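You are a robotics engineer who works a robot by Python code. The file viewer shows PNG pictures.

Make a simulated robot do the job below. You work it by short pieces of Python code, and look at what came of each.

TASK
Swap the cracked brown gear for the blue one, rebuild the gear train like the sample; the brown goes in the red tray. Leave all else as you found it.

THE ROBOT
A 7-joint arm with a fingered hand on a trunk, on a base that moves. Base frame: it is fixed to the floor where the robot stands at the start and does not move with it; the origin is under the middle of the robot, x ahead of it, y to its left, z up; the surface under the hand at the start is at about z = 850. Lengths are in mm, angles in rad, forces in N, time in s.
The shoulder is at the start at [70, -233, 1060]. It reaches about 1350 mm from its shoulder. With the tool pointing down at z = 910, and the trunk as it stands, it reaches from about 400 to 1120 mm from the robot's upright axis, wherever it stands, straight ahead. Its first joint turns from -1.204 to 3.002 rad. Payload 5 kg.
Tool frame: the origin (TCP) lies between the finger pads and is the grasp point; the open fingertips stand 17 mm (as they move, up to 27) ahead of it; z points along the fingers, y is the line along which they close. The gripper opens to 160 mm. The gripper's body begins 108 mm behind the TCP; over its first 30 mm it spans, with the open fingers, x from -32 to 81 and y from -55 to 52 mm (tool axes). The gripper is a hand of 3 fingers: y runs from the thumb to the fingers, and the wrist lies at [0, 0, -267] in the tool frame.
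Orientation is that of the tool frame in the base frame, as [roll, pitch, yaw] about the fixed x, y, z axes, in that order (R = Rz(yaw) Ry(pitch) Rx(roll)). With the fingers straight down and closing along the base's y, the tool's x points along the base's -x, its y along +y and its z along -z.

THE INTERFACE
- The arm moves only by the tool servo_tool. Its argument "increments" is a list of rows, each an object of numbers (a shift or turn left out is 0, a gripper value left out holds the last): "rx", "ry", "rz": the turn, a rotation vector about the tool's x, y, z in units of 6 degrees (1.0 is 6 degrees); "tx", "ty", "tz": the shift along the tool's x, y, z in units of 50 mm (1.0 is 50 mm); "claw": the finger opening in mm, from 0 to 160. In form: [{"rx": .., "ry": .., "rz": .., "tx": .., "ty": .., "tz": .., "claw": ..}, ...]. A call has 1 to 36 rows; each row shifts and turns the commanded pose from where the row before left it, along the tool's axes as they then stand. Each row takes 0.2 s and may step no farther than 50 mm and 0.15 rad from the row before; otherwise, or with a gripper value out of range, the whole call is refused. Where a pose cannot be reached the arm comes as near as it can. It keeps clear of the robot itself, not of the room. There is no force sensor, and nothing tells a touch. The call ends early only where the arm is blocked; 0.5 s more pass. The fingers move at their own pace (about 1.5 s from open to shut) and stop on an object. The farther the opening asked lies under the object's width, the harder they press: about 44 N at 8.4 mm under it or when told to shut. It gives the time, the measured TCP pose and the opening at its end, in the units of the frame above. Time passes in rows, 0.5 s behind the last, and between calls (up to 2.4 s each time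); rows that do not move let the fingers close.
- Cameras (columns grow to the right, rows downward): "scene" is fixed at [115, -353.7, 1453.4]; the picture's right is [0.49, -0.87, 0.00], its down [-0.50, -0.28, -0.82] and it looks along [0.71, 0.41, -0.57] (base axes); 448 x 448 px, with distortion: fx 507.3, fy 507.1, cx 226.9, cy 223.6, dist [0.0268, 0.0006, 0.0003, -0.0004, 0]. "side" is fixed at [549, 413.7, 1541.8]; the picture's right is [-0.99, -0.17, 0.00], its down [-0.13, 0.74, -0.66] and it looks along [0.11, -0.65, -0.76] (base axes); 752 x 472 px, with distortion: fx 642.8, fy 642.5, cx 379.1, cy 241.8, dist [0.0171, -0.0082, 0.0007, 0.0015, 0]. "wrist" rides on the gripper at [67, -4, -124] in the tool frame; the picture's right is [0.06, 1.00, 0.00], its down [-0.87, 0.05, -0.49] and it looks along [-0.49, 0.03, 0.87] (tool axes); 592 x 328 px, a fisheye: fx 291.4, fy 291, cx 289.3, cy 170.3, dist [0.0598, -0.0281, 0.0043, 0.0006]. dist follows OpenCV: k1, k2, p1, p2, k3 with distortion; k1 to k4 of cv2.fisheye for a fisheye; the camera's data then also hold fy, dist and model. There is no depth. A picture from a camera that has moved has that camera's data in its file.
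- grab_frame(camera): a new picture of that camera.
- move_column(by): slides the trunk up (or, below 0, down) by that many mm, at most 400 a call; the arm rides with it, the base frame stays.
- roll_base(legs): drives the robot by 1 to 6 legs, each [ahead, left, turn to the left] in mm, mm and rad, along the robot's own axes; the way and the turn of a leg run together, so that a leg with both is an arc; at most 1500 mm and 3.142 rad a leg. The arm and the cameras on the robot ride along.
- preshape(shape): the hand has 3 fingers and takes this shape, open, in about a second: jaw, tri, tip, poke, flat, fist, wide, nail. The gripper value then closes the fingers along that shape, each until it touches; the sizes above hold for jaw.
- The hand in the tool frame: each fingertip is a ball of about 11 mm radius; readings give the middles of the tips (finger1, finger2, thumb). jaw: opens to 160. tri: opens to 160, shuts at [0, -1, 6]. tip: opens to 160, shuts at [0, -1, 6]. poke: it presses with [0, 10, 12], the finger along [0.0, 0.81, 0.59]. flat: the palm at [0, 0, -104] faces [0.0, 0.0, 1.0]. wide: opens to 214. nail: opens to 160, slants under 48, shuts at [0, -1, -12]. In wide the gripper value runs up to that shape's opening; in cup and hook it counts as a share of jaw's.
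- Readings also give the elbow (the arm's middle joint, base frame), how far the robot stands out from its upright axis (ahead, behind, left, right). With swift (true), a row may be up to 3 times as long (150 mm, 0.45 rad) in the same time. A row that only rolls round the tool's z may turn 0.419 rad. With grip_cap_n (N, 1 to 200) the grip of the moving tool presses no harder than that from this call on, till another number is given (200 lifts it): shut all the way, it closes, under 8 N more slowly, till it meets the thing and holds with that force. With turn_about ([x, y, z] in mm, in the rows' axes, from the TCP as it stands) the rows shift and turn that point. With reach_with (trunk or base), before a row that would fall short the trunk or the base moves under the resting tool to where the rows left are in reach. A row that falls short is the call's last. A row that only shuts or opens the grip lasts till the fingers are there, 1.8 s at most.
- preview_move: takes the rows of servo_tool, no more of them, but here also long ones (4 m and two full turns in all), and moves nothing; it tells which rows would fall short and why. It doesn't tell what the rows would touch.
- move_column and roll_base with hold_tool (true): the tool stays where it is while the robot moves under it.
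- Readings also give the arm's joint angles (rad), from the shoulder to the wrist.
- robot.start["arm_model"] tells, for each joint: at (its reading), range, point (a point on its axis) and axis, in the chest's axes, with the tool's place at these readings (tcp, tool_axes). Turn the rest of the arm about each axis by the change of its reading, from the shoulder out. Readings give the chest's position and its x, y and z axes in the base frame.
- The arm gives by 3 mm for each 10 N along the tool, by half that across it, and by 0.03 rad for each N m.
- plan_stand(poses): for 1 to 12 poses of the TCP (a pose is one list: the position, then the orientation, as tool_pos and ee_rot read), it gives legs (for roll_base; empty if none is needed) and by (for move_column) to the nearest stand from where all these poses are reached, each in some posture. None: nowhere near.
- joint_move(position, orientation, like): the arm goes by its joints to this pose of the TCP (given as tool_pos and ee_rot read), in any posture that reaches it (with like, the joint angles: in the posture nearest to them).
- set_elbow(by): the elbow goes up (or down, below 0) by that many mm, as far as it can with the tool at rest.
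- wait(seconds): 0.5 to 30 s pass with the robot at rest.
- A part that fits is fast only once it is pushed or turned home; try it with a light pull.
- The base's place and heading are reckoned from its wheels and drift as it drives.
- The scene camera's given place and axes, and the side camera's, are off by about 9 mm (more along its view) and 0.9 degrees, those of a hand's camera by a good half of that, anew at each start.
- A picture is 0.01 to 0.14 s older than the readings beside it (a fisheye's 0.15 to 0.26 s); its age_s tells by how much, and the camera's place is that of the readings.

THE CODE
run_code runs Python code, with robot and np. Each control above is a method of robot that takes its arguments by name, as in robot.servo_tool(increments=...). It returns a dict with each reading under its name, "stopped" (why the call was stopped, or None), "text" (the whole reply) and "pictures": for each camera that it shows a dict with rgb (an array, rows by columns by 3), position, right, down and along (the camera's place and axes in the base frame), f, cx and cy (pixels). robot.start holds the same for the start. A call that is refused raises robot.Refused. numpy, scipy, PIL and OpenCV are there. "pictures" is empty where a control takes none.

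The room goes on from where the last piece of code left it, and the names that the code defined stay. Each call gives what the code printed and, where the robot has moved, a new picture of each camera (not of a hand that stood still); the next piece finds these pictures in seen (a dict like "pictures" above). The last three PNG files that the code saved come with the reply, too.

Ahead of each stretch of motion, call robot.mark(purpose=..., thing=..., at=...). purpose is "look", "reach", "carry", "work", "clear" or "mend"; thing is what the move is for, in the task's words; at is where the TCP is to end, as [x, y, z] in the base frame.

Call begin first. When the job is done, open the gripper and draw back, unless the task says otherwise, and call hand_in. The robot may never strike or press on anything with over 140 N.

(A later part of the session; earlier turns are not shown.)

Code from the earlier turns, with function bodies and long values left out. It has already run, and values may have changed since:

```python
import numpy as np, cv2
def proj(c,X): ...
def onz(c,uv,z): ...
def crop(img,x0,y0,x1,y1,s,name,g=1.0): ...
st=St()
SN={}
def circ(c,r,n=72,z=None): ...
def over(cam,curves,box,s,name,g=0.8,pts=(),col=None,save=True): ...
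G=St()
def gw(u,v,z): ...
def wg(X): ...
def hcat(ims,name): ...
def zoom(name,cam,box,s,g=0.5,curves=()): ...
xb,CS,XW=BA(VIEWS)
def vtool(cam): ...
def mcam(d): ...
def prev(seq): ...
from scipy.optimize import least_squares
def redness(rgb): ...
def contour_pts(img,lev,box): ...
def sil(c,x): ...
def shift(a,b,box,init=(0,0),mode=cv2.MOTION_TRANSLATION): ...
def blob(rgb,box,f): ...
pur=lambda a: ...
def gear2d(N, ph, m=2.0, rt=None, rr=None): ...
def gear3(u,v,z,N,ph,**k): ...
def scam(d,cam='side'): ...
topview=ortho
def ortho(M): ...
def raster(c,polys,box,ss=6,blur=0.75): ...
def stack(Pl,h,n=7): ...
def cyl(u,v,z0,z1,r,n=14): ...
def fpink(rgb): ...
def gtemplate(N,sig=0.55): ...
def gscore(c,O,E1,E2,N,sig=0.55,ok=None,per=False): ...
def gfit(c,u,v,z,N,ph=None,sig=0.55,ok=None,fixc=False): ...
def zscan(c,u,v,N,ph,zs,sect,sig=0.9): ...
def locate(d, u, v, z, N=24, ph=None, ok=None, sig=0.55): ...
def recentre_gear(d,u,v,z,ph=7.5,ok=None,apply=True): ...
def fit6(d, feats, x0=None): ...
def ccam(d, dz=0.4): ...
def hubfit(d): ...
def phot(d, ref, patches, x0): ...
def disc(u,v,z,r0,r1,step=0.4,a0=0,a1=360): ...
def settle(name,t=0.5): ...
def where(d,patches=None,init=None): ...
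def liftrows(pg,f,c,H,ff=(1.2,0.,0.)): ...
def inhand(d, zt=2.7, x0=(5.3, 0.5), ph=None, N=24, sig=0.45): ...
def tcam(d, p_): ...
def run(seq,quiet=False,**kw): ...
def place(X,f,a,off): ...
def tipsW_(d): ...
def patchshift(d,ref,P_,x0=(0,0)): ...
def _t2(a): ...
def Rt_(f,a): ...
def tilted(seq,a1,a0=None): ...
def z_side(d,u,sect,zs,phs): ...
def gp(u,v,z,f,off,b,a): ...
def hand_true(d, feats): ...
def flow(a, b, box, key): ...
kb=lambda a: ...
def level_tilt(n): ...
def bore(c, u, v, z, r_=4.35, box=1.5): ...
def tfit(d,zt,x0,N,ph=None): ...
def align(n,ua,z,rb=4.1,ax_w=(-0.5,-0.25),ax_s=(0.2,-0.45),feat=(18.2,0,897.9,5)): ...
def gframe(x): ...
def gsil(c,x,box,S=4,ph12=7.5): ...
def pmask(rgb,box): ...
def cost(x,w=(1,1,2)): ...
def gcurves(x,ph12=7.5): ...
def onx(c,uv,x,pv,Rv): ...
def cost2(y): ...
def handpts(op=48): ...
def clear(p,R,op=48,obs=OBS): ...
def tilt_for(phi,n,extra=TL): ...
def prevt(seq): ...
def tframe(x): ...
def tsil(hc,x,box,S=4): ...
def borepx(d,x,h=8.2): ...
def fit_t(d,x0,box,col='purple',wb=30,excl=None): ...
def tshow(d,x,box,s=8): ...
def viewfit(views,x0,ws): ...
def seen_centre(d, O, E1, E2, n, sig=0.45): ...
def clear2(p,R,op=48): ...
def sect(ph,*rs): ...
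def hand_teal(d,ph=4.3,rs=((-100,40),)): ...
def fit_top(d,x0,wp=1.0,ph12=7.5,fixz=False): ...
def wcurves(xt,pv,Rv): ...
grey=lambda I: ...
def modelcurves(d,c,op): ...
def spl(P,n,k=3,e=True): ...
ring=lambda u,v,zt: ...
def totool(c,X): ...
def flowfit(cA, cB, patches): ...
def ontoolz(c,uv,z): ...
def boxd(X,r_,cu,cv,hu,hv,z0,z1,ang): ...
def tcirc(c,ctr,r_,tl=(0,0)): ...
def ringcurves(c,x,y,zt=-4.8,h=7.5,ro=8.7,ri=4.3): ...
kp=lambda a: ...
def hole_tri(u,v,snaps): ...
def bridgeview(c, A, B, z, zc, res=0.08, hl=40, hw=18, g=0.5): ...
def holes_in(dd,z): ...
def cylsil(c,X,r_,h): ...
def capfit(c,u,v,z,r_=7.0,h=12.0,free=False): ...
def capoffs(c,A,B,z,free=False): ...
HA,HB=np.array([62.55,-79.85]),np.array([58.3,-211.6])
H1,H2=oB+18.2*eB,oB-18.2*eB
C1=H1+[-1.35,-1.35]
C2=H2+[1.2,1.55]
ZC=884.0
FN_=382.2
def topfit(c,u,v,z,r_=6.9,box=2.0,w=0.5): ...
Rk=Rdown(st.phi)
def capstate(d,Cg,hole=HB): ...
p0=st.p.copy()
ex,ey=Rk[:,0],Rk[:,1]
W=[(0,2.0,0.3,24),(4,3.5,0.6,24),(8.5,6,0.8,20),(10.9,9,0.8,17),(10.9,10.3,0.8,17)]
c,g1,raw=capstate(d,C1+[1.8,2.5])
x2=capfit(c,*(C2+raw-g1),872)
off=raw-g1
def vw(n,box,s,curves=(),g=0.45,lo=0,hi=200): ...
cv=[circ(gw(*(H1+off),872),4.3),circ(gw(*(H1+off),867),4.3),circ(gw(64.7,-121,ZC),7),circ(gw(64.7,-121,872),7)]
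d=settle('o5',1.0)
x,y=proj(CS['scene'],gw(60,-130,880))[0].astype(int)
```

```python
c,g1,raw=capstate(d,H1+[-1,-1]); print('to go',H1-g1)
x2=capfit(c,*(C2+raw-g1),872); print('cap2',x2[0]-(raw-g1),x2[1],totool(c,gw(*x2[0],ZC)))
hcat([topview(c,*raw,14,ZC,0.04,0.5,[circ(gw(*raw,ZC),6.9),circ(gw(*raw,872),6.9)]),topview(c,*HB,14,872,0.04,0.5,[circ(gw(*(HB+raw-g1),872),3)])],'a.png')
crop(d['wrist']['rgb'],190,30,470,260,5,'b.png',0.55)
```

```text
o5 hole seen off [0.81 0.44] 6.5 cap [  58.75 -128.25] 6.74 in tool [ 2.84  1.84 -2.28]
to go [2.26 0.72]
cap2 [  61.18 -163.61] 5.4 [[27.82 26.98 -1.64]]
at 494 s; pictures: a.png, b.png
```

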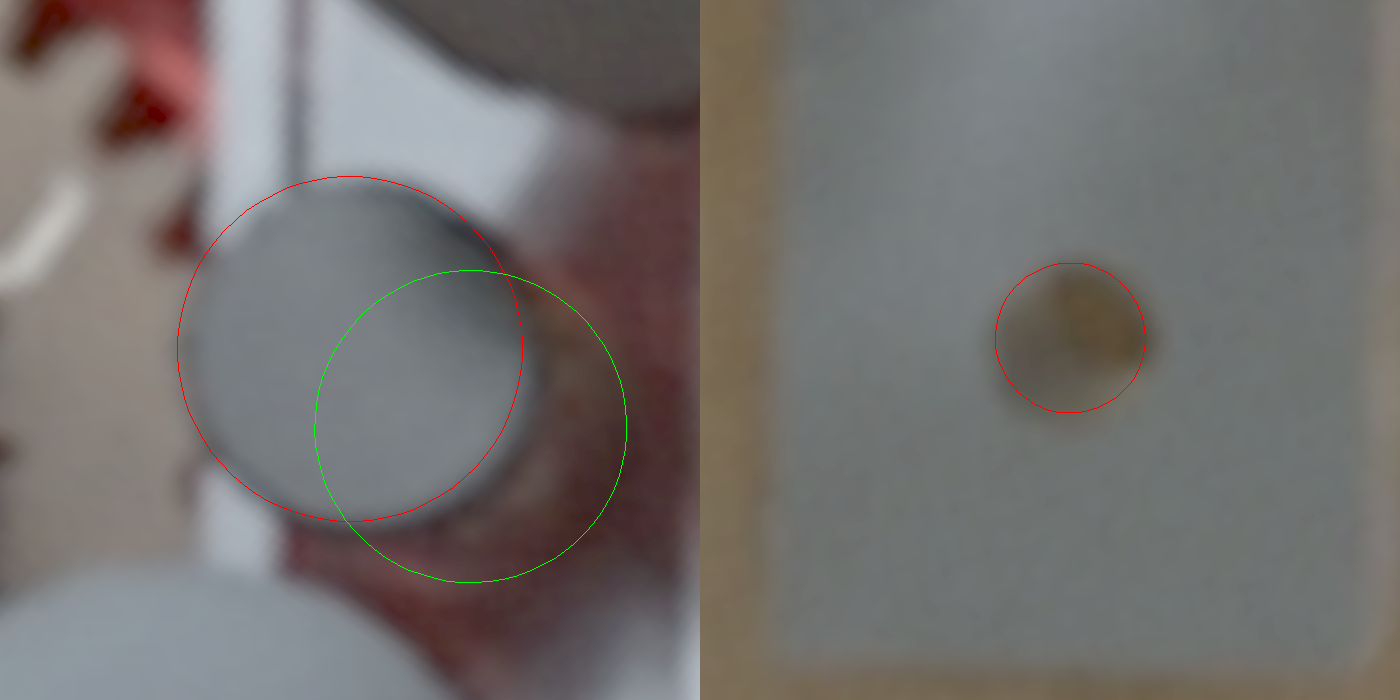

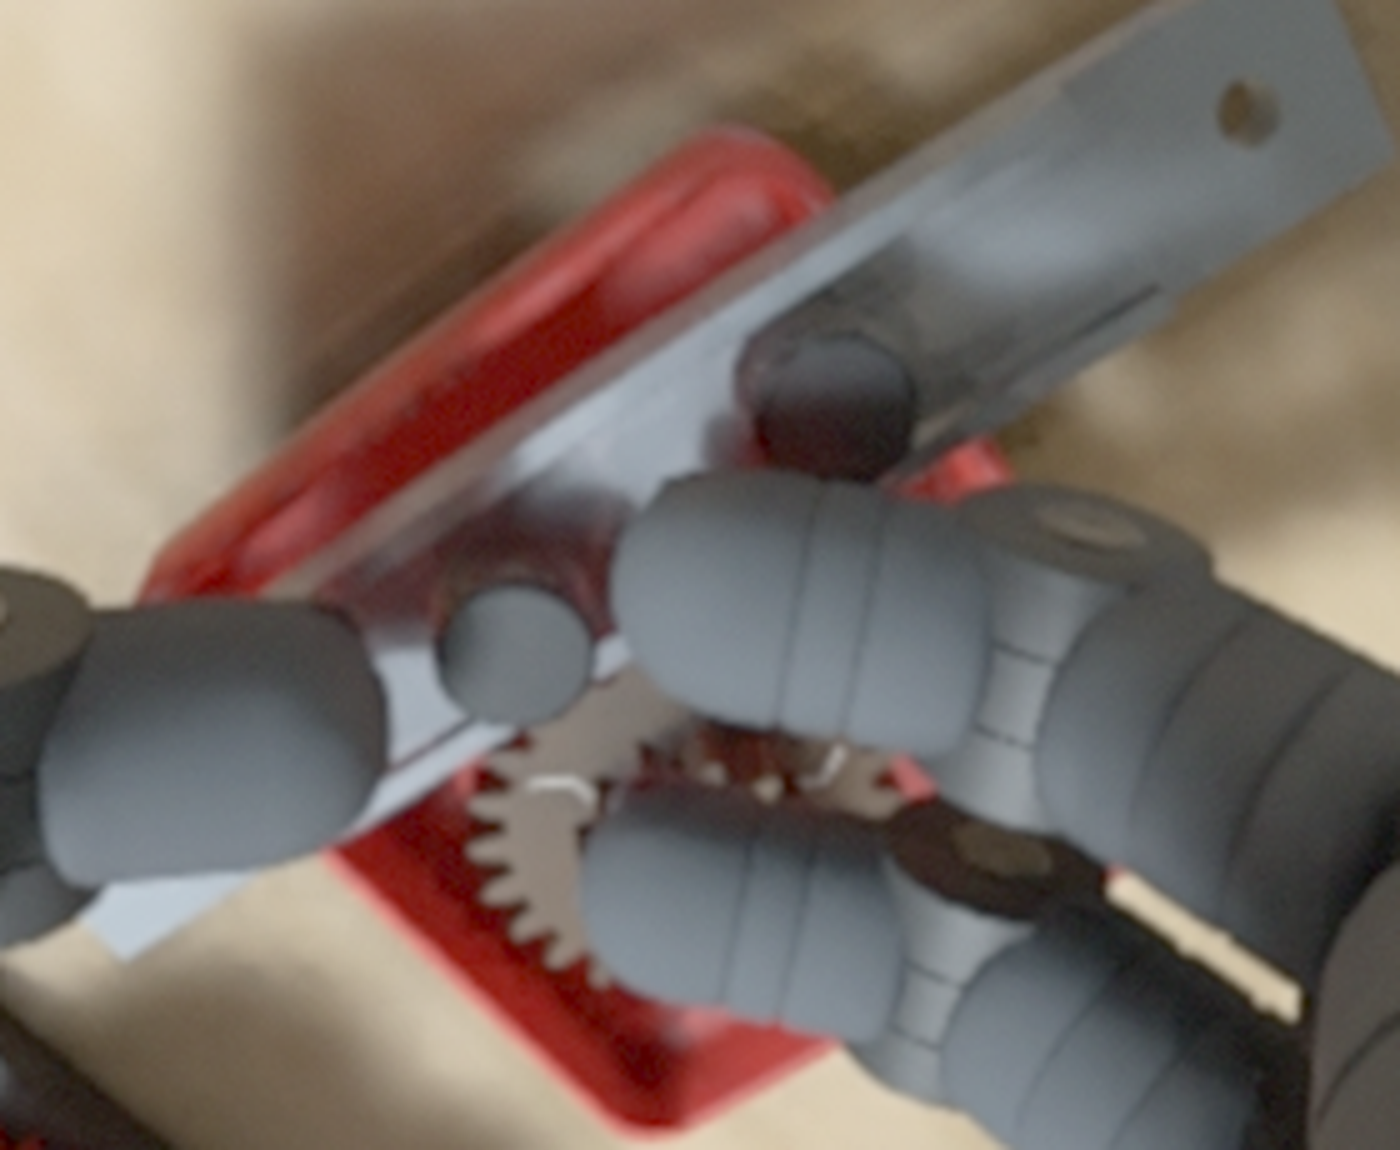

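```python
d=settle('o6',2.0)
c,g1,raw=capstate(d,H1+[-1,-1]); print('to go',H1-g1)
hcat([vw('o5',(255,80,385,185),7),vw('o6',(255,80,385,185),7)],'a.png')
```

```text
t 495.8 stop None pos [845.7, 11.2, 880.6] d [-1.44 -0.4  -1.4 ] rot err(deg) [-0.05 -0.27  0.08] w 17.3
   tips [[15.6, 19.1, -12.1], [-15.0, 19.0, -12.6], [-0.4, -19.5, -12.9]] q [2.213, 0.134, -2.26, 1.503, -1.047, 0.651, -2.211]
o6 hole seen off [0.78 0.27] 6.8 cap [  58.75 -128.19] 7.01 in tool [ 2.83  1.82 -2.28]
to go [2.26 0.66]
at 496 s; pictures: scene, wrist, side, a.png
```

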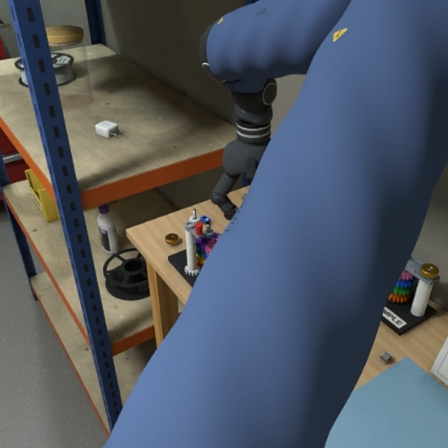

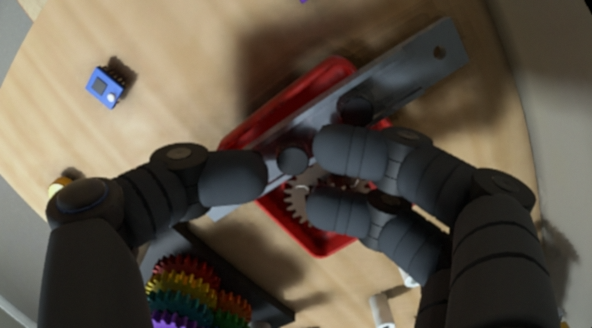

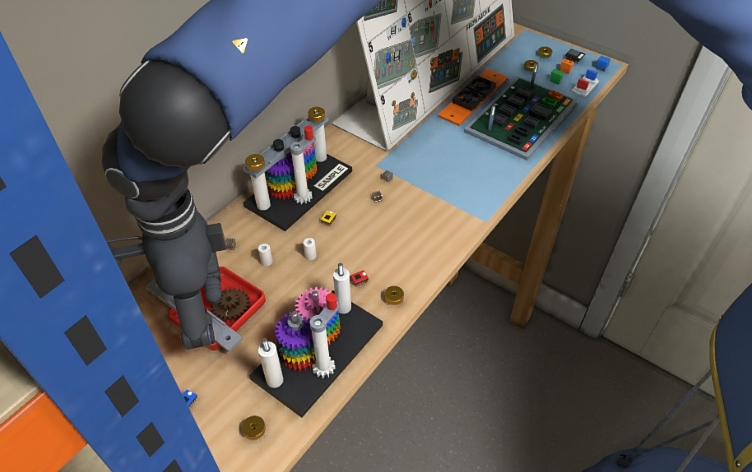

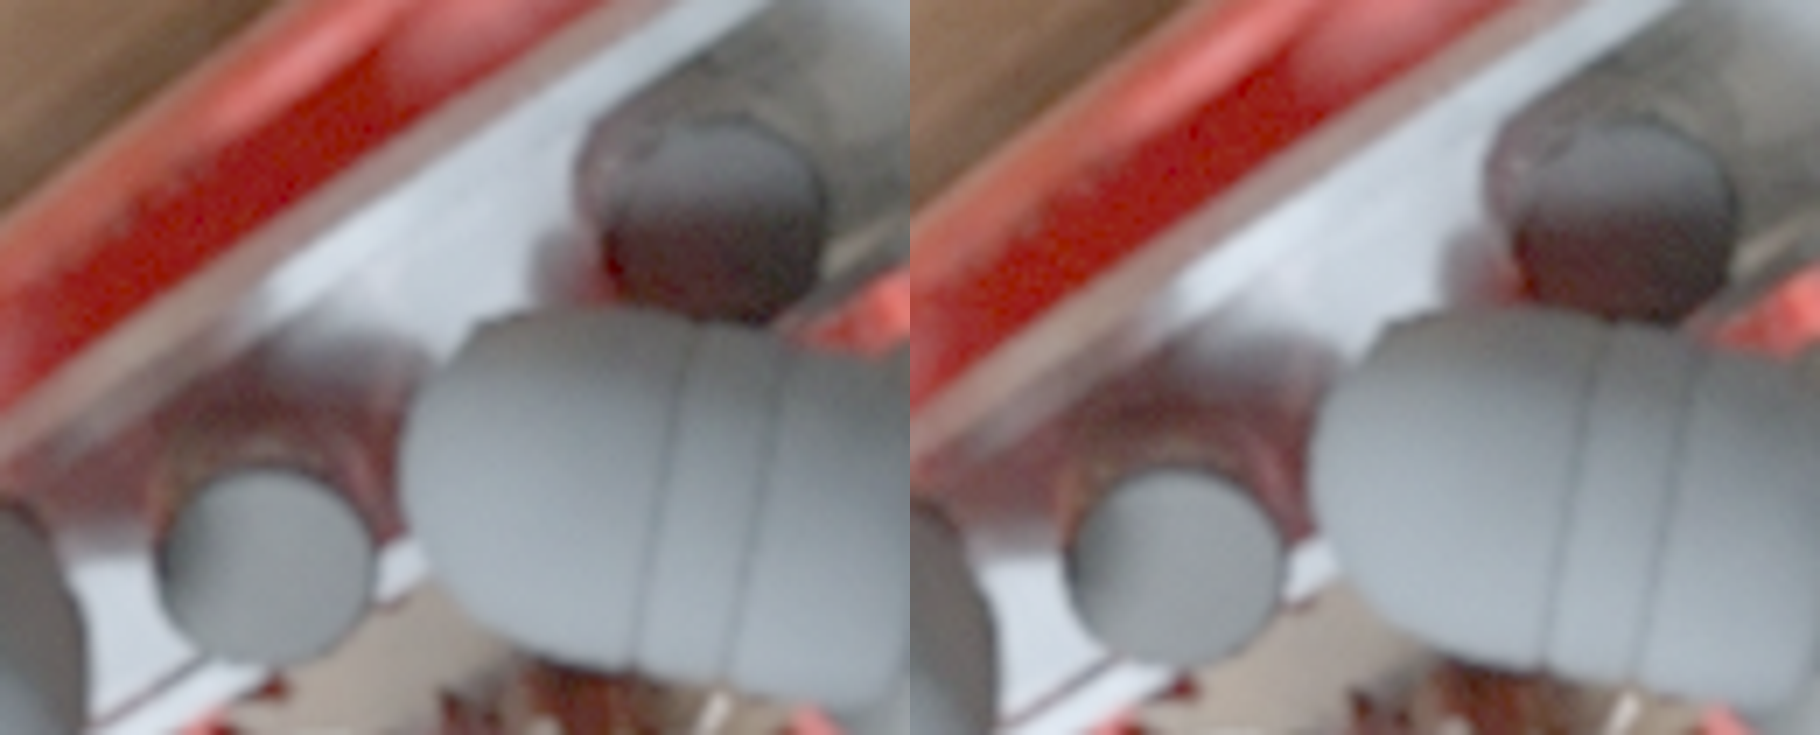

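```python
p0=st.p.copy()
r=run([(p0+k*(-5.0*ex+1.0*ey)+[0,0,-1.2*k],FN_,None) for k in (0.35,0.75,1)],quiet=True)
d=settle('o7',0.8)
c,g1,raw=capstate(d,g1); print('to go',H1-g1)
crop(d['wrist']['rgb'],190,30,470,260,5,'b.png',0.55)
```

```text
t 497.5 stop None pos [841.2, 7.5, 880.3] d [-1.64 -1.3  -0.5 ] rot err(deg) [-0.07 -0.22  0.08] w 17.3
   tips [[15.6, 19.1, -12.1], [-15.0, 19.0, -12.6], [-0.4, -19.5, -12.9]] q [2.217, 0.143, -2.258, 1.518, -1.047, 0.646, -2.206]
o7 hole seen off [ 0.57 -1.1 ] 6.5 cap [  58.93 -127.6 ] 6.64 in tool [ 7.74  0.27 -1.93]
to go [2.08 0.07]
at 498 s; pictures: scene, wrist, side, b.png
```

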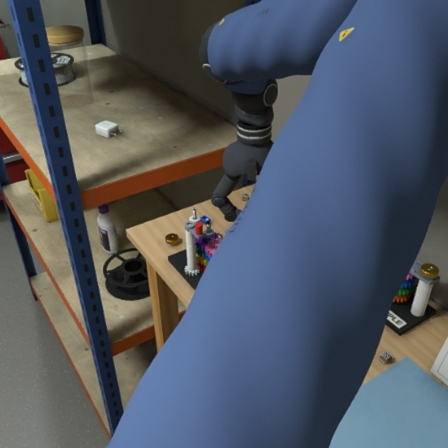

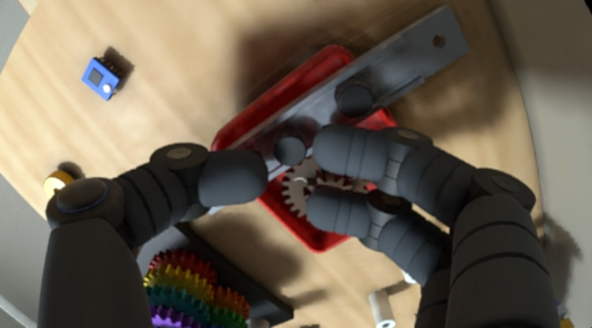

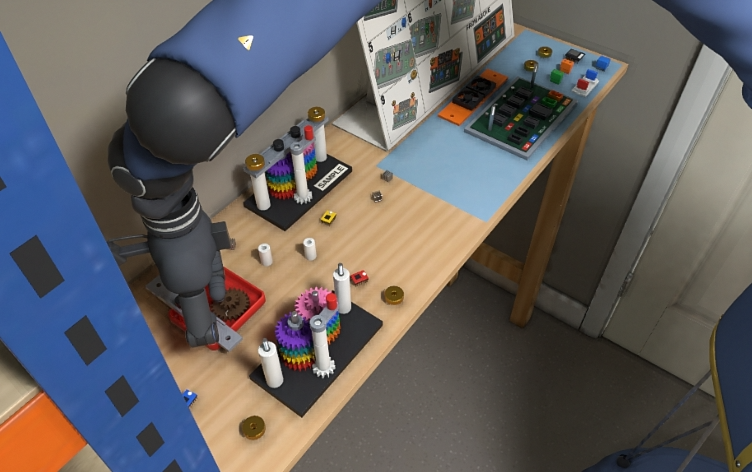

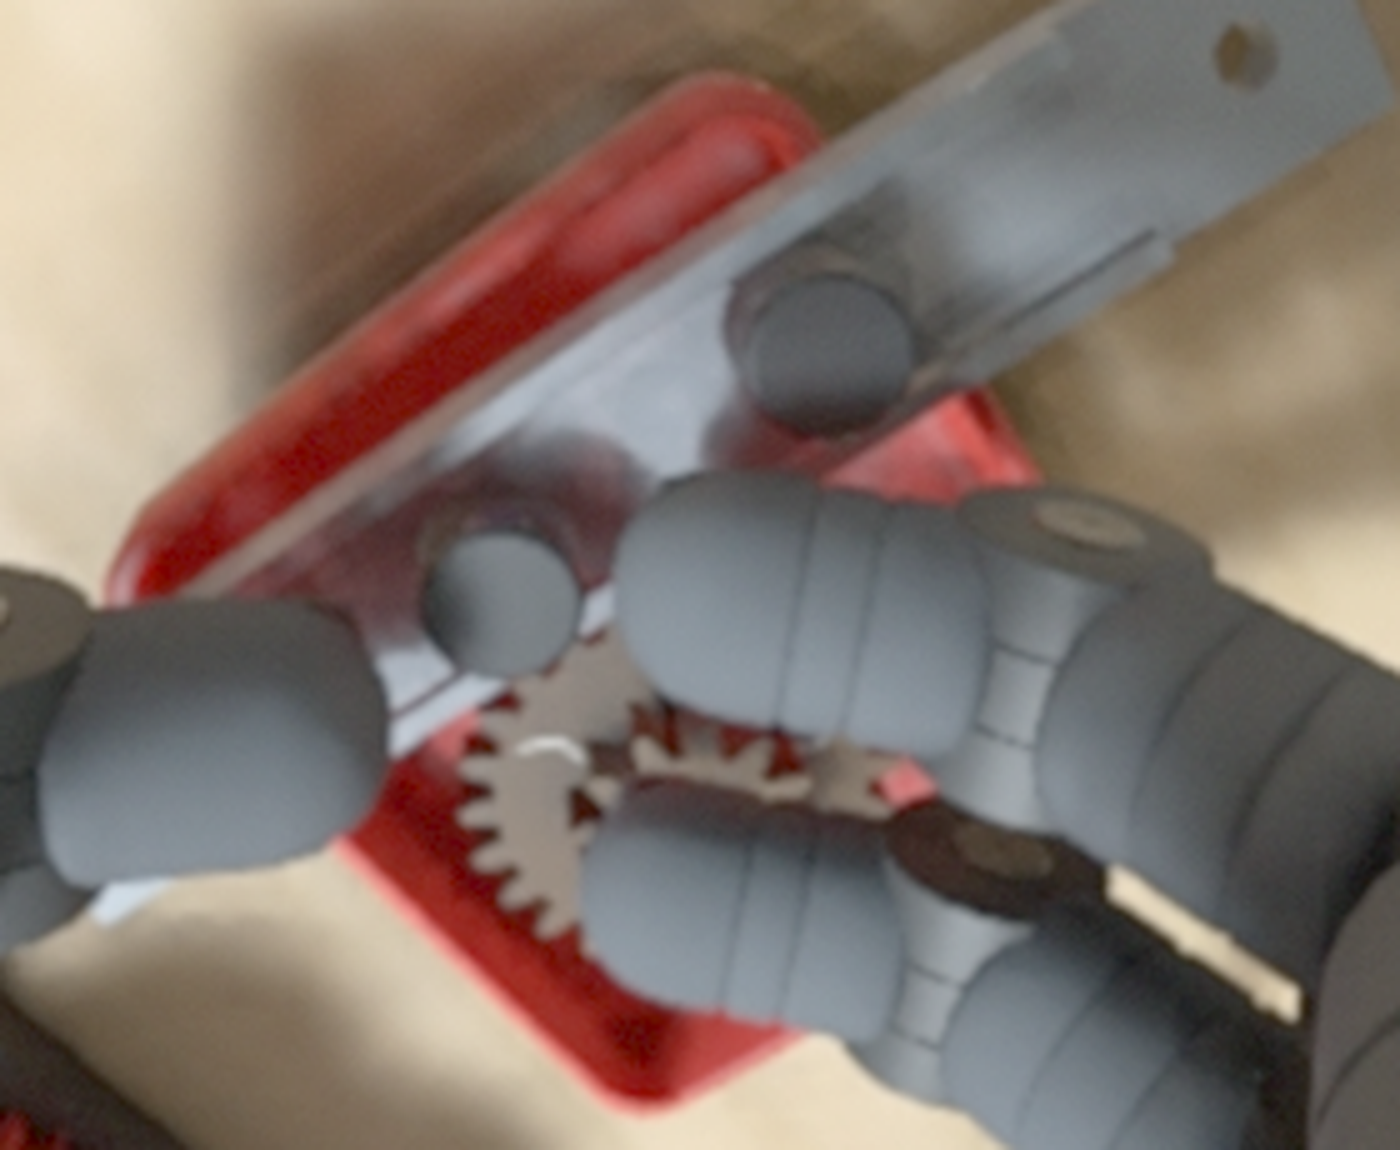

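```python
def dotpx(c,X,half=7):
    q=proj(c,X)[0]
    for it in range(2):
        x0,y0=int(round(q[0]))-half,int(round(q[1]))-half; a=c['rgb'][y0:y0+2*half+1,x0:x0+2*half+1].astype(float)
        w=a[...,0]*(a[...,2]>=a[...,0]-8); w=np.clip(w-0.6*w.max(),0,None); yy,xx=np.mgrid[y0:y0+2*half+1,x0:x0+2*half+1]; q=np.array([(w*xx).sum(),(w*yy).sum()])/w.sum()
    return q
cc=mcam(SN['o2']); DOT=onz(cc,(115.5,76.5),861.5); DOT=np.ravel(DOT); print(wg(DOT))
def lm_px(n,cap2=None):
    c=mcam(SN[n]); hb=bore(c,*HB,872,3.0,2.5)[0]; out=[proj(c,gw(*hb,872))[0],dotpx(c,DOT)]
    return c,np.array(out)
LM=[gw(*HB,872),DOT]
obs=[lm_px(n) for n in ('o1','o2','o3','o6','o7')]
DOTg=np.mean([wg(np.ravel(onz(c,q[1],861.5)))-np.r_[wg(np.ravel(onz(c,q[0],872)))[:2]-HB,0] for c,q in obs],0); DOT=gw(*DOTg); LM=[gw(*HB,872),DOT]; print(DOTg)
def lcam(n):
    c,q=lm_px(n); f=lambda x:np.r_[(proj(dict(c,position=c['position']+x),np.array(LM))-q).ravel(),0.05*x]
    so=least_squares(f,np.zeros(3)); c2=dict(c,position=c['position']+so.x); return c2,np.round(so.fun[:4],2)
for n,g in (('o1',C1),('o2',C1),('o3',H1+[1,2]),('o6',H1+[-2,-.5]),('o7',H1+[-2,-.5])):
    c2,res=lcam(n); t=topfit(c2,*g,ZC,box=1.5); print(n,res,'hand-cmd',np.round(vtool(c2)[0]-SN[n]['cmd'][0],1),'cap1-H1',t[0]-H1,t[1],'tool',totool(c2,gw(*t[0],ZC))[0])
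```

```text
[137.31 -70.48 861.5 ]
[137.91 -69.83 861.5 ]
o1 [ 0.   -0.06  0.02  0.06] hand-cmd [-0.1  0.9  0.1] cap1-H1 [-1.38 -1.21] 6.3 tool [13.73  6.94  6.23]
o2 [ 0.   -0.03  0.01  0.04] hand-cmd [ 0.  -0.5  0.6] cap1-H1 [-1.4  -1.03] 6.82 tool [14.55  5.01 -2.04]
o3 [ 0.   -0.21  0.06  0.22] hand-cmd [0.1 0.7 0.4] cap1-H1 [1.14 1.88] 6.77 tool [14.    7.53 -2.18]
o6 [ 0.    0.22 -0.06 -0.24] hand-cmd [-0.5  0.8 -0.5] cap1-H1 [-2.16 -0.81] 7.03 tool [ 2.91  1.8  -2.44]
o7 [-0.    0.07 -0.02 -0.08] hand-cmd [-0.5  0.3  0.4] cap1-H1 [-1.99 -0.66] 6.71 tool [ 8.16  0.2  -2.79]
at 498 s; pictures: none, as the robot has not moved
```

```python
def capnow(n,H,g):
    c2,res=lcam(n); t=topfit(c2,*g,ZC,box=1.5); print(n,res,'hand-cmd',np.round(vtool(c2)[0]-SN[n]['cmd'][0],1),'cap-hole',t[0]-H,t[1],'tool',totool(c2,gw(*t[0],ZC))[0]); return c2,t[0]
r=run([(st.p,FN_,0)],grip_cap_n=5)
d=settle('o8',0.8)
c2,g=capnow('o8',H1,H1+[-2,-.7])
over(c2,[circ(gw(*g,ZC),6.9)],(240,90,360,200),9,'a.png',0.5)
```

```text
t 498.6 stop None pos [841.2, 7.5, 880.2] d [-1.64 -1.3  -0.6 ] rot err(deg) [ 0.   -0.25  0.13] w 4.0
   tips [[14.9, 12.7, -11.4], [-14.9, 9.4, -11.9], [-0.1, -15.5, -13.2]] q [2.217, 0.143, -2.258, 1.518, -1.047, 0.646, -2.206]
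t 499.4 stop None pos [841.2, 7.5, 880.5] d [-1.64 -1.3  -0.3 ] rot err(deg) [ 0.   -0.25  0.13] w 2.9
   tips [[14.9, 12.7, -11.4], [-14.9, 7.8, -12.6], [-0.1, -15.5, -13.2]] q [2.217, 0.143, -2.258, 1.518, -1.047, 0.646, -2.206]
o8 [-0.    0.04 -0.01 -0.04] hand-cmd [-0.7  0.4  0.7] cap-hole [-1.54 -0.34] 4.84 tool [ 8.38 -0.2  -2.44]
at 499 s; pictures: scene, wrist, side, a.png
```

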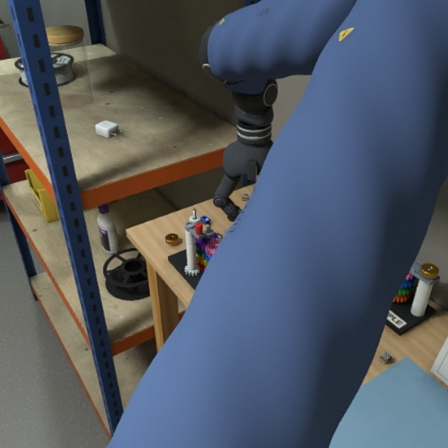

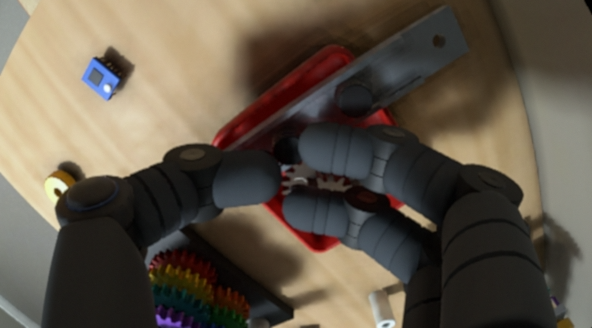

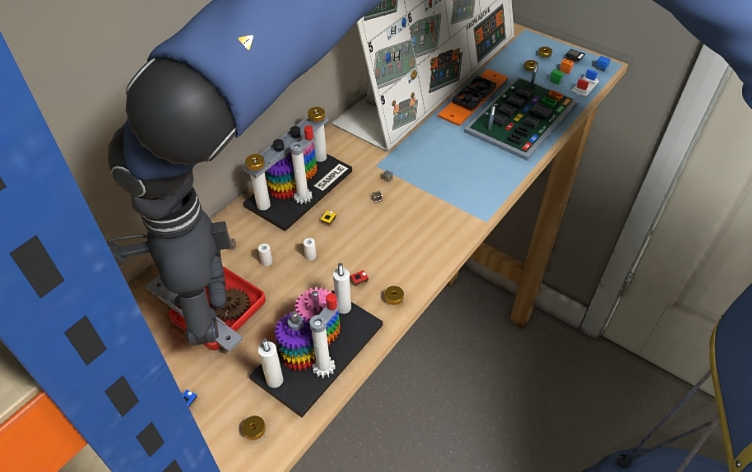

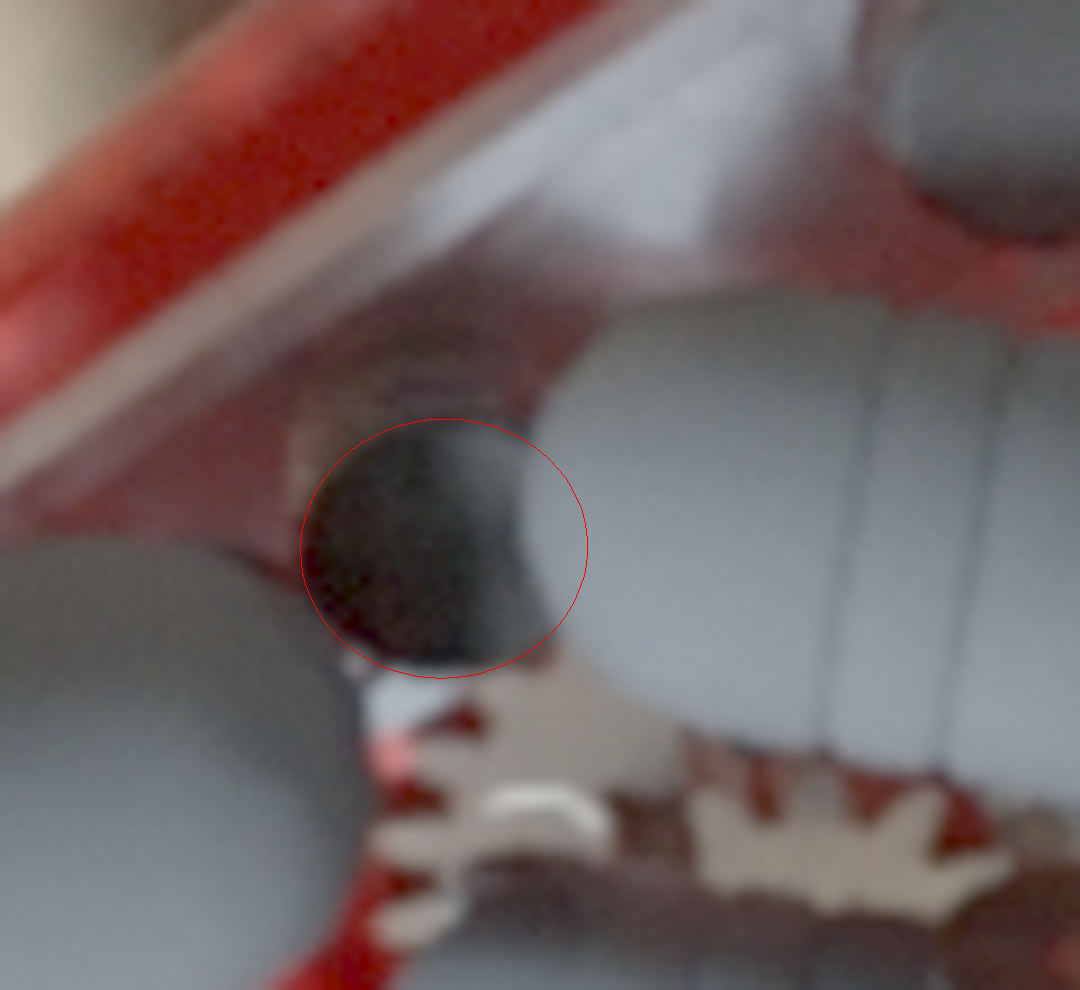

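```python
p0=st.p.copy(); dv=1.35*G.u+0.45*G.v
r=run([(p0+k*dv,FN_,None) for k in (0.5,1)],quiet=True)
d=settle('o9',0.8)
c2,g=capnow('o9',H1,H1)
over(c2,[circ(gw(*g,ZC),6.9)],(240,90,360,200),9,'a.png',0.5)
```

```text
t 501.0 stop None pos [842.0, 7.9, 881.7] d [-1.04 -2.3   0.9 ] rot err(deg) [-0.02 -0.19  0.13] w 2.8
   tips [[14.9, 12.7, -11.4], [-14.9, 7.8, -12.6], [-0.1, -15.5, -13.2]] q [2.217, 0.141, -2.258, 1.515, -1.047, 0.646, -2.206]
o9 [ 0.    0.55 -0.17 -0.61] hand-cmd [-0.4 -0.4  0.6] cap-hole [-0.73 -0.52] 4.91 tool [ 8.45 -0.24 -2.61]
at 501 s; pictures: scene, wrist, side, a.png
```

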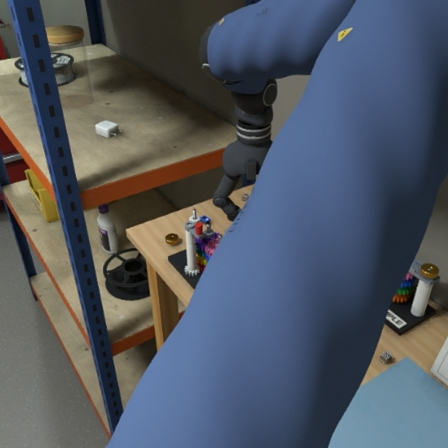

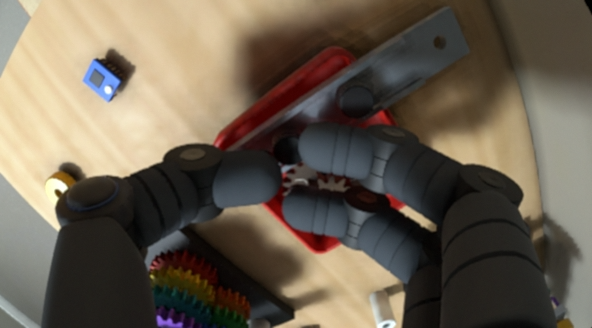

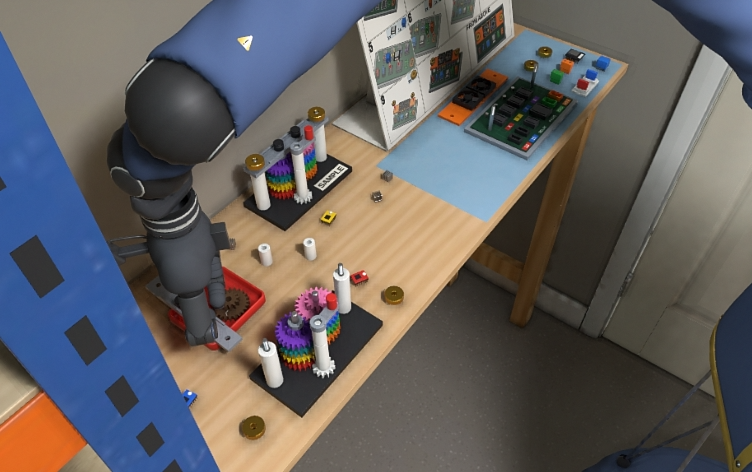

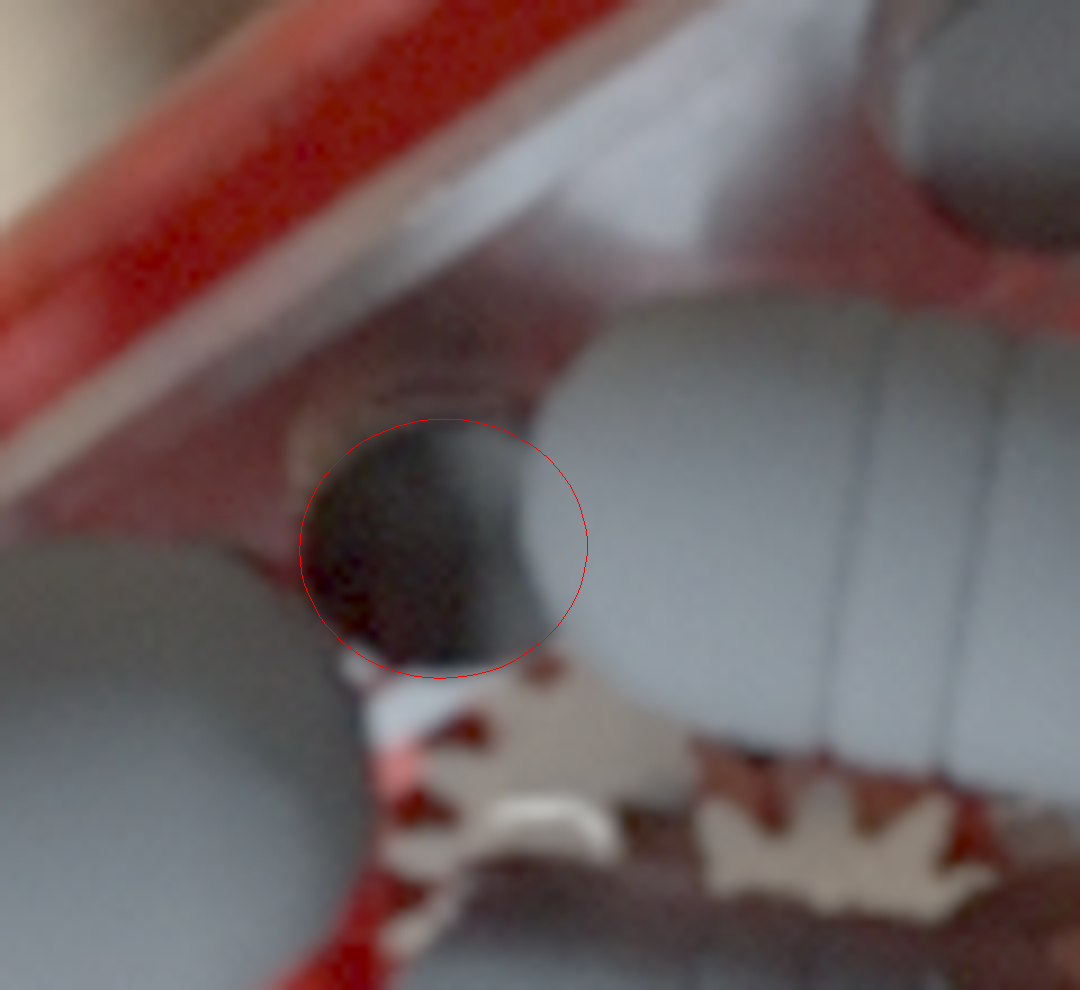

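```python
gy=lambda a:a.sum(2); rd=lambda a:(a[...,0]-a[...,1])
def wshift(a,b,box,z,key=gy):
    s=flow(a,b,box,key); cc=mcam(SN[a]); q=np.array([(box[0]+box[2])/2,(box[1]+box[3])/2]); return np.round(wg(np.ravel(onz(cc,q,z)))-wg(np.ravel(onz(cc,q+s,z))),2)[:2]
for a,b in (('o7','o8'),('o8','o9')):
    print(a,b,'driver',wshift(a,b,(80,55,125,100),860),'brown',wshift(a,b,(285,170,312,185),860),'tray',wshift(a,b,(315,40,360,60),866,rd),'holeB',wshift(a,b,(428,30,452,52),872),'endB',wshift(a,b,(440,3,475,35),872),'cap2',wshift(a,b,(335,80,375,112),883),'rib',wshift(a,b,(255,100,300,128),874,rd))
hcat([zoom(n,'side',(145,270,250,365),9,0.6) for n in ('o8','o9')],'c.png')
for n in ('o7','o8','o9'): print(n,bore(scam(SN[n]),*HA,872,3.0,1.5))
```

```text
o7 o8 driver [0.1 0.2] brown [-0.12  0.19] tray [-0.04 -0.05] holeB [-0.04 -0.05] endB [-0.06  0.03] cap2 [-0.2   0.21] rib [-0.19  0.31]
o8 o9 driver [ 0.95 -0.13] brown [ 0.74 -0.09] tray [ 0.78 -0.21] holeB [0.77 0.03] endB [0.82 0.05] cap2 [0.63 0.25] rib [ 0.64 -1.39]
o7 (array([ 61.73, -80.32]), np.float64(14.2))
o8 (array([ 61.7 , -80.31]), np.float64(14.2))
o9 (array([ 62.04, -80.49]), np.float64(13.9))
at 501 s; pictures: c.png
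```

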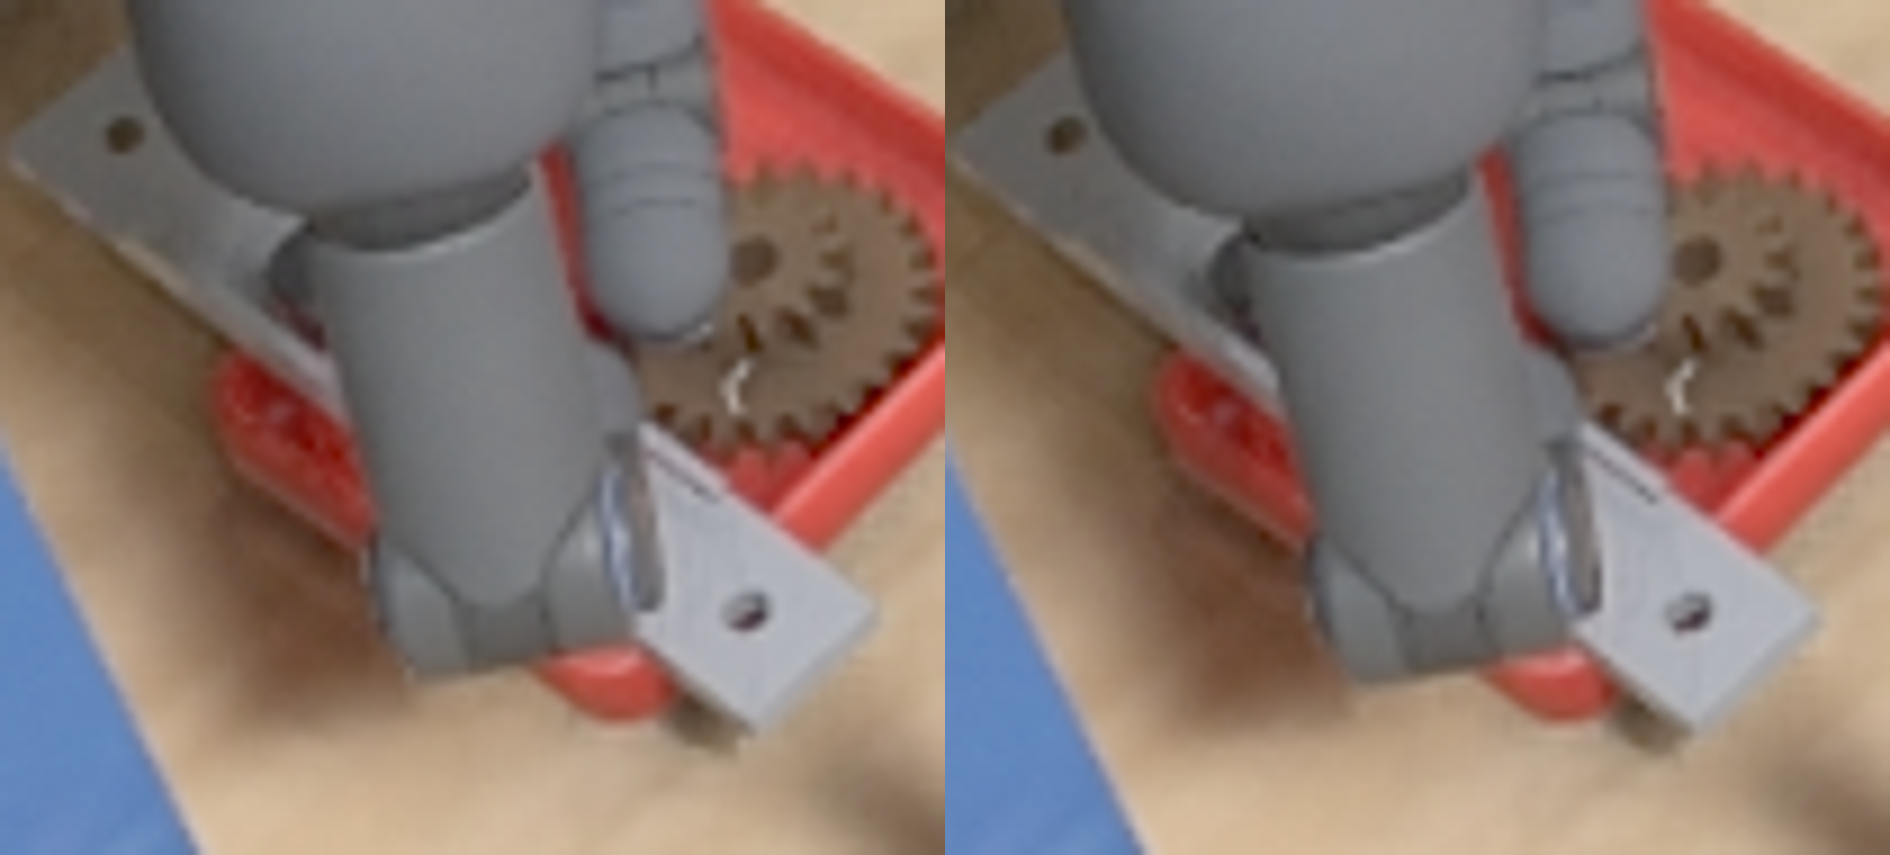

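```python
for n in ('n3','n6','o0','o1','o2','o3','o4','o5','o6','o7','o8','o9'):
    s_=scam(SN[n]); print(n,bore(s_,*HA,872,3.0,1.5),bore(s_,*HB,872,3.0,1.5))
```

```text
n3 (array([ 62.61, -79.72]), np.float64(14.1)) (array([  58.22, -211.56]), np.float64(12.6))
n6 (array([ 62.61, -79.74]), np.float64(14.1)) (array([  58.21, -211.57]), np.float64(12.6))
o0 (array([ 62.6, -79.7]), np.float64(13.7)) (array([  58.22, -211.55]), np.float64(12.6))
o1 (array([ 62.57, -79.66]), np.float64(13.7)) (array([  58.23, -211.92]), np.float64(8.9))
o2 (array([ 62.56, -79.69]), np.float64(13.7)) (array([  58.23, -211.93]), np.float64(9.0))
o3 (array([ 62.63, -79.7 ]), np.float64(13.5)) (array([  58.24, -211.91]), np.float64(8.9))
o4 (array([ 62.04, -80.22]), np.float64(13.9)) (array([  57.19, -211.21]), np.float64(4.5))
o5 (array([ 61.72, -80.31]), np.float64(14.2)) (array([  57.3 , -211.57]), np.float64(4.3))
o6 (array([ 61.71, -80.31]), np.float64(14.2)) (array([  57.43, -211.58]), np.float64(4.5))
o7 (array([ 61.73, -80.32]), np.float64(14.2)) (array([  57.8 , -212.46]), np.float64(9.0))
o8 (array([ 61.7 , -80.31]), np.float64(14.2)) (array([  57.65, -212.49]), np.float64(8.9))
o9 (array([ 62.04, -80.49]), np.float64(13.9)) (array([  58.06, -212.89]), np.float64(8.5))
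at 501 s; pictures: none, as the robot has not moved
```

```python
def holes_now(n,fallback=None):
    s_=scam(SN[n]); a=bore(s_,*HA,872,3.0,1.5); b=bore(s_,*HB,872,3.0,1.5)
    dA=a[0]-[62.6,-79.7]; dB=b[0]-([58.22,-211.56] if b[1]>11 else [58.23,-211.92])
    if b[1]<7: dB=dA
    if a[1]<10: dA=dB
    return HA+dA,HB+dB
def capnow(n,s,g0,box=1.5):
    A,B=holes_now(n); LM[0]=gw(*B,872); c2,res=lcam(n); e=(A-B)/np.linalg.norm(A-B); H=(A+B)/2+s*18.2*e
    t=topfit(c2,*(H+g0),ZC,box=box); print(n,'holes',np.round(A-HA,2),np.round(B-HB,2),res,'hand-cmd',np.round(vtool(c2)[0]-SN[n]['cmd'][0],1),'cap-hole',np.round(t[0]-H,2),t[1],'tool',totool(c2,gw(*t[0],ZC))[0]); return c2,t[0],H
for n,g0 in (('o2',(-1.3,-1.2)),('o7',(-1.5,-.3)),('o8',(-1,0)),('o9',(-.5,0))): capnow(n,1,np.array(g0))
for n in ('o7','o8','o9'): capnow(n,-1,np.array([1.2,1.5]),1.0)
```

```text
o2 holes [-0.04  0.01] [ 0.   -0.01] [ 0.   -0.04  0.01  0.04] hand-cmd [ 0.  -0.5  0.6] cap-hole [-1.39 -1.04] 6.82 tool [14.55  5.02 -2.03]
o7 holes [-0.87 -0.62] [-0.43 -0.54] [ 0.    0.17 -0.05 -0.19] hand-cmd [-0.3 -0.   0.9] cap-hole [-1.71 -0.28] 6.67 tool [ 7.89  0.25 -2.24]
o8 holes [-0.9  -0.61] [-0.58 -0.57] [ 0.    0.24 -0.07 -0.26] hand-cmd [-0.5  0.   1.4] cap-hole [-1.23  0.19] 4.83 tool [ 8.03 -0.3  -1.81]
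o9 holes [-0.56 -0.79] [-0.17 -0.97] [ 0.    0.24 -0.07 -0.26] hand-cmd [ 0.1 -0.7  1.3] cap-hole [-0.57  0.15] 4.92 tool [ 8.02 -0.38 -1.87]
o7 holes [-0.87 -0.62] [-0.43 -0.54] [ 0.    0.17 -0.05 -0.19] hand-cmd [-0.3 -0.   0.9] cap-hole [1.03 1.36] 3.81 tool [31.95 25.37 -1.54]
o8 holes [-0.9  -0.61] [-0.58 -0.57] [ 0.    0.24 -0.07 -0.26] hand-cmd [-0.5  0.   1.4] cap-hole [0.98 1.42] 3.92 tool [31.92 25.52 -1.09]
o9 holes [-0.56 -0.79] [-0.17 -0.97] [ 0.    0.24 -0.07 -0.26] hand-cmd [ 0.1 -0.7  1.3] cap-hole [1.03 1.17] 3.94 tool [31.57 26.   -1.18]
at 501 s; pictures: none, as the robot has not moved
```

```python
r=run([(st.p,FN_,17)],grip_cap_n=200,quiet=True)
d=settle('p0',1.0)
c2,g,H=capnow('p0',1,np.array([-.5,0]))
c2,g2,H2n=capnow('p0',-1,np.array([1.1,1.3]),1.0)
over(c2,[circ(gw(*g,ZC),6.9),circ(gw(*g2,ZC),6.9)],(240,70,390,200),8,'a.png',0.5)
```

```text
t 503.4 stop None pos [842.0, 7.9, 881.3] d [-1.04 -2.3   0.5 ] rot err(deg) [-0.02 -0.19  0.13] w 16.5
   tips [[14.7, 18.8, -12.5], [-15.7, 19.8, -12.2], [-0.4, -21.5, -12.8]] q [2.215, 0.141, -2.258, 1.515, -1.047, 0.646, -2.206]
p0 holes [-0.59 -0.74] [-0.15 -0.85] [ 0.    0.09 -0.03 -0.1 ] hand-cmd [ 0.1 -0.6  1. ] cap-hole [-0.87 -0.06] 6.95 tool [ 7.82 -0.01 -2.2 ]
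p0 holes [-0.59 -0.74] [-0.15 -0.85] [ 0.    0.09 -0.03 -0.1 ] hand-cmd [ 0.1 -0.6  1. ] cap-hole [1.16 1.19] 3.65 tool [31.55 25.91 -1.53]
at 503 s; pictures: scene, wrist, side, a.png
```

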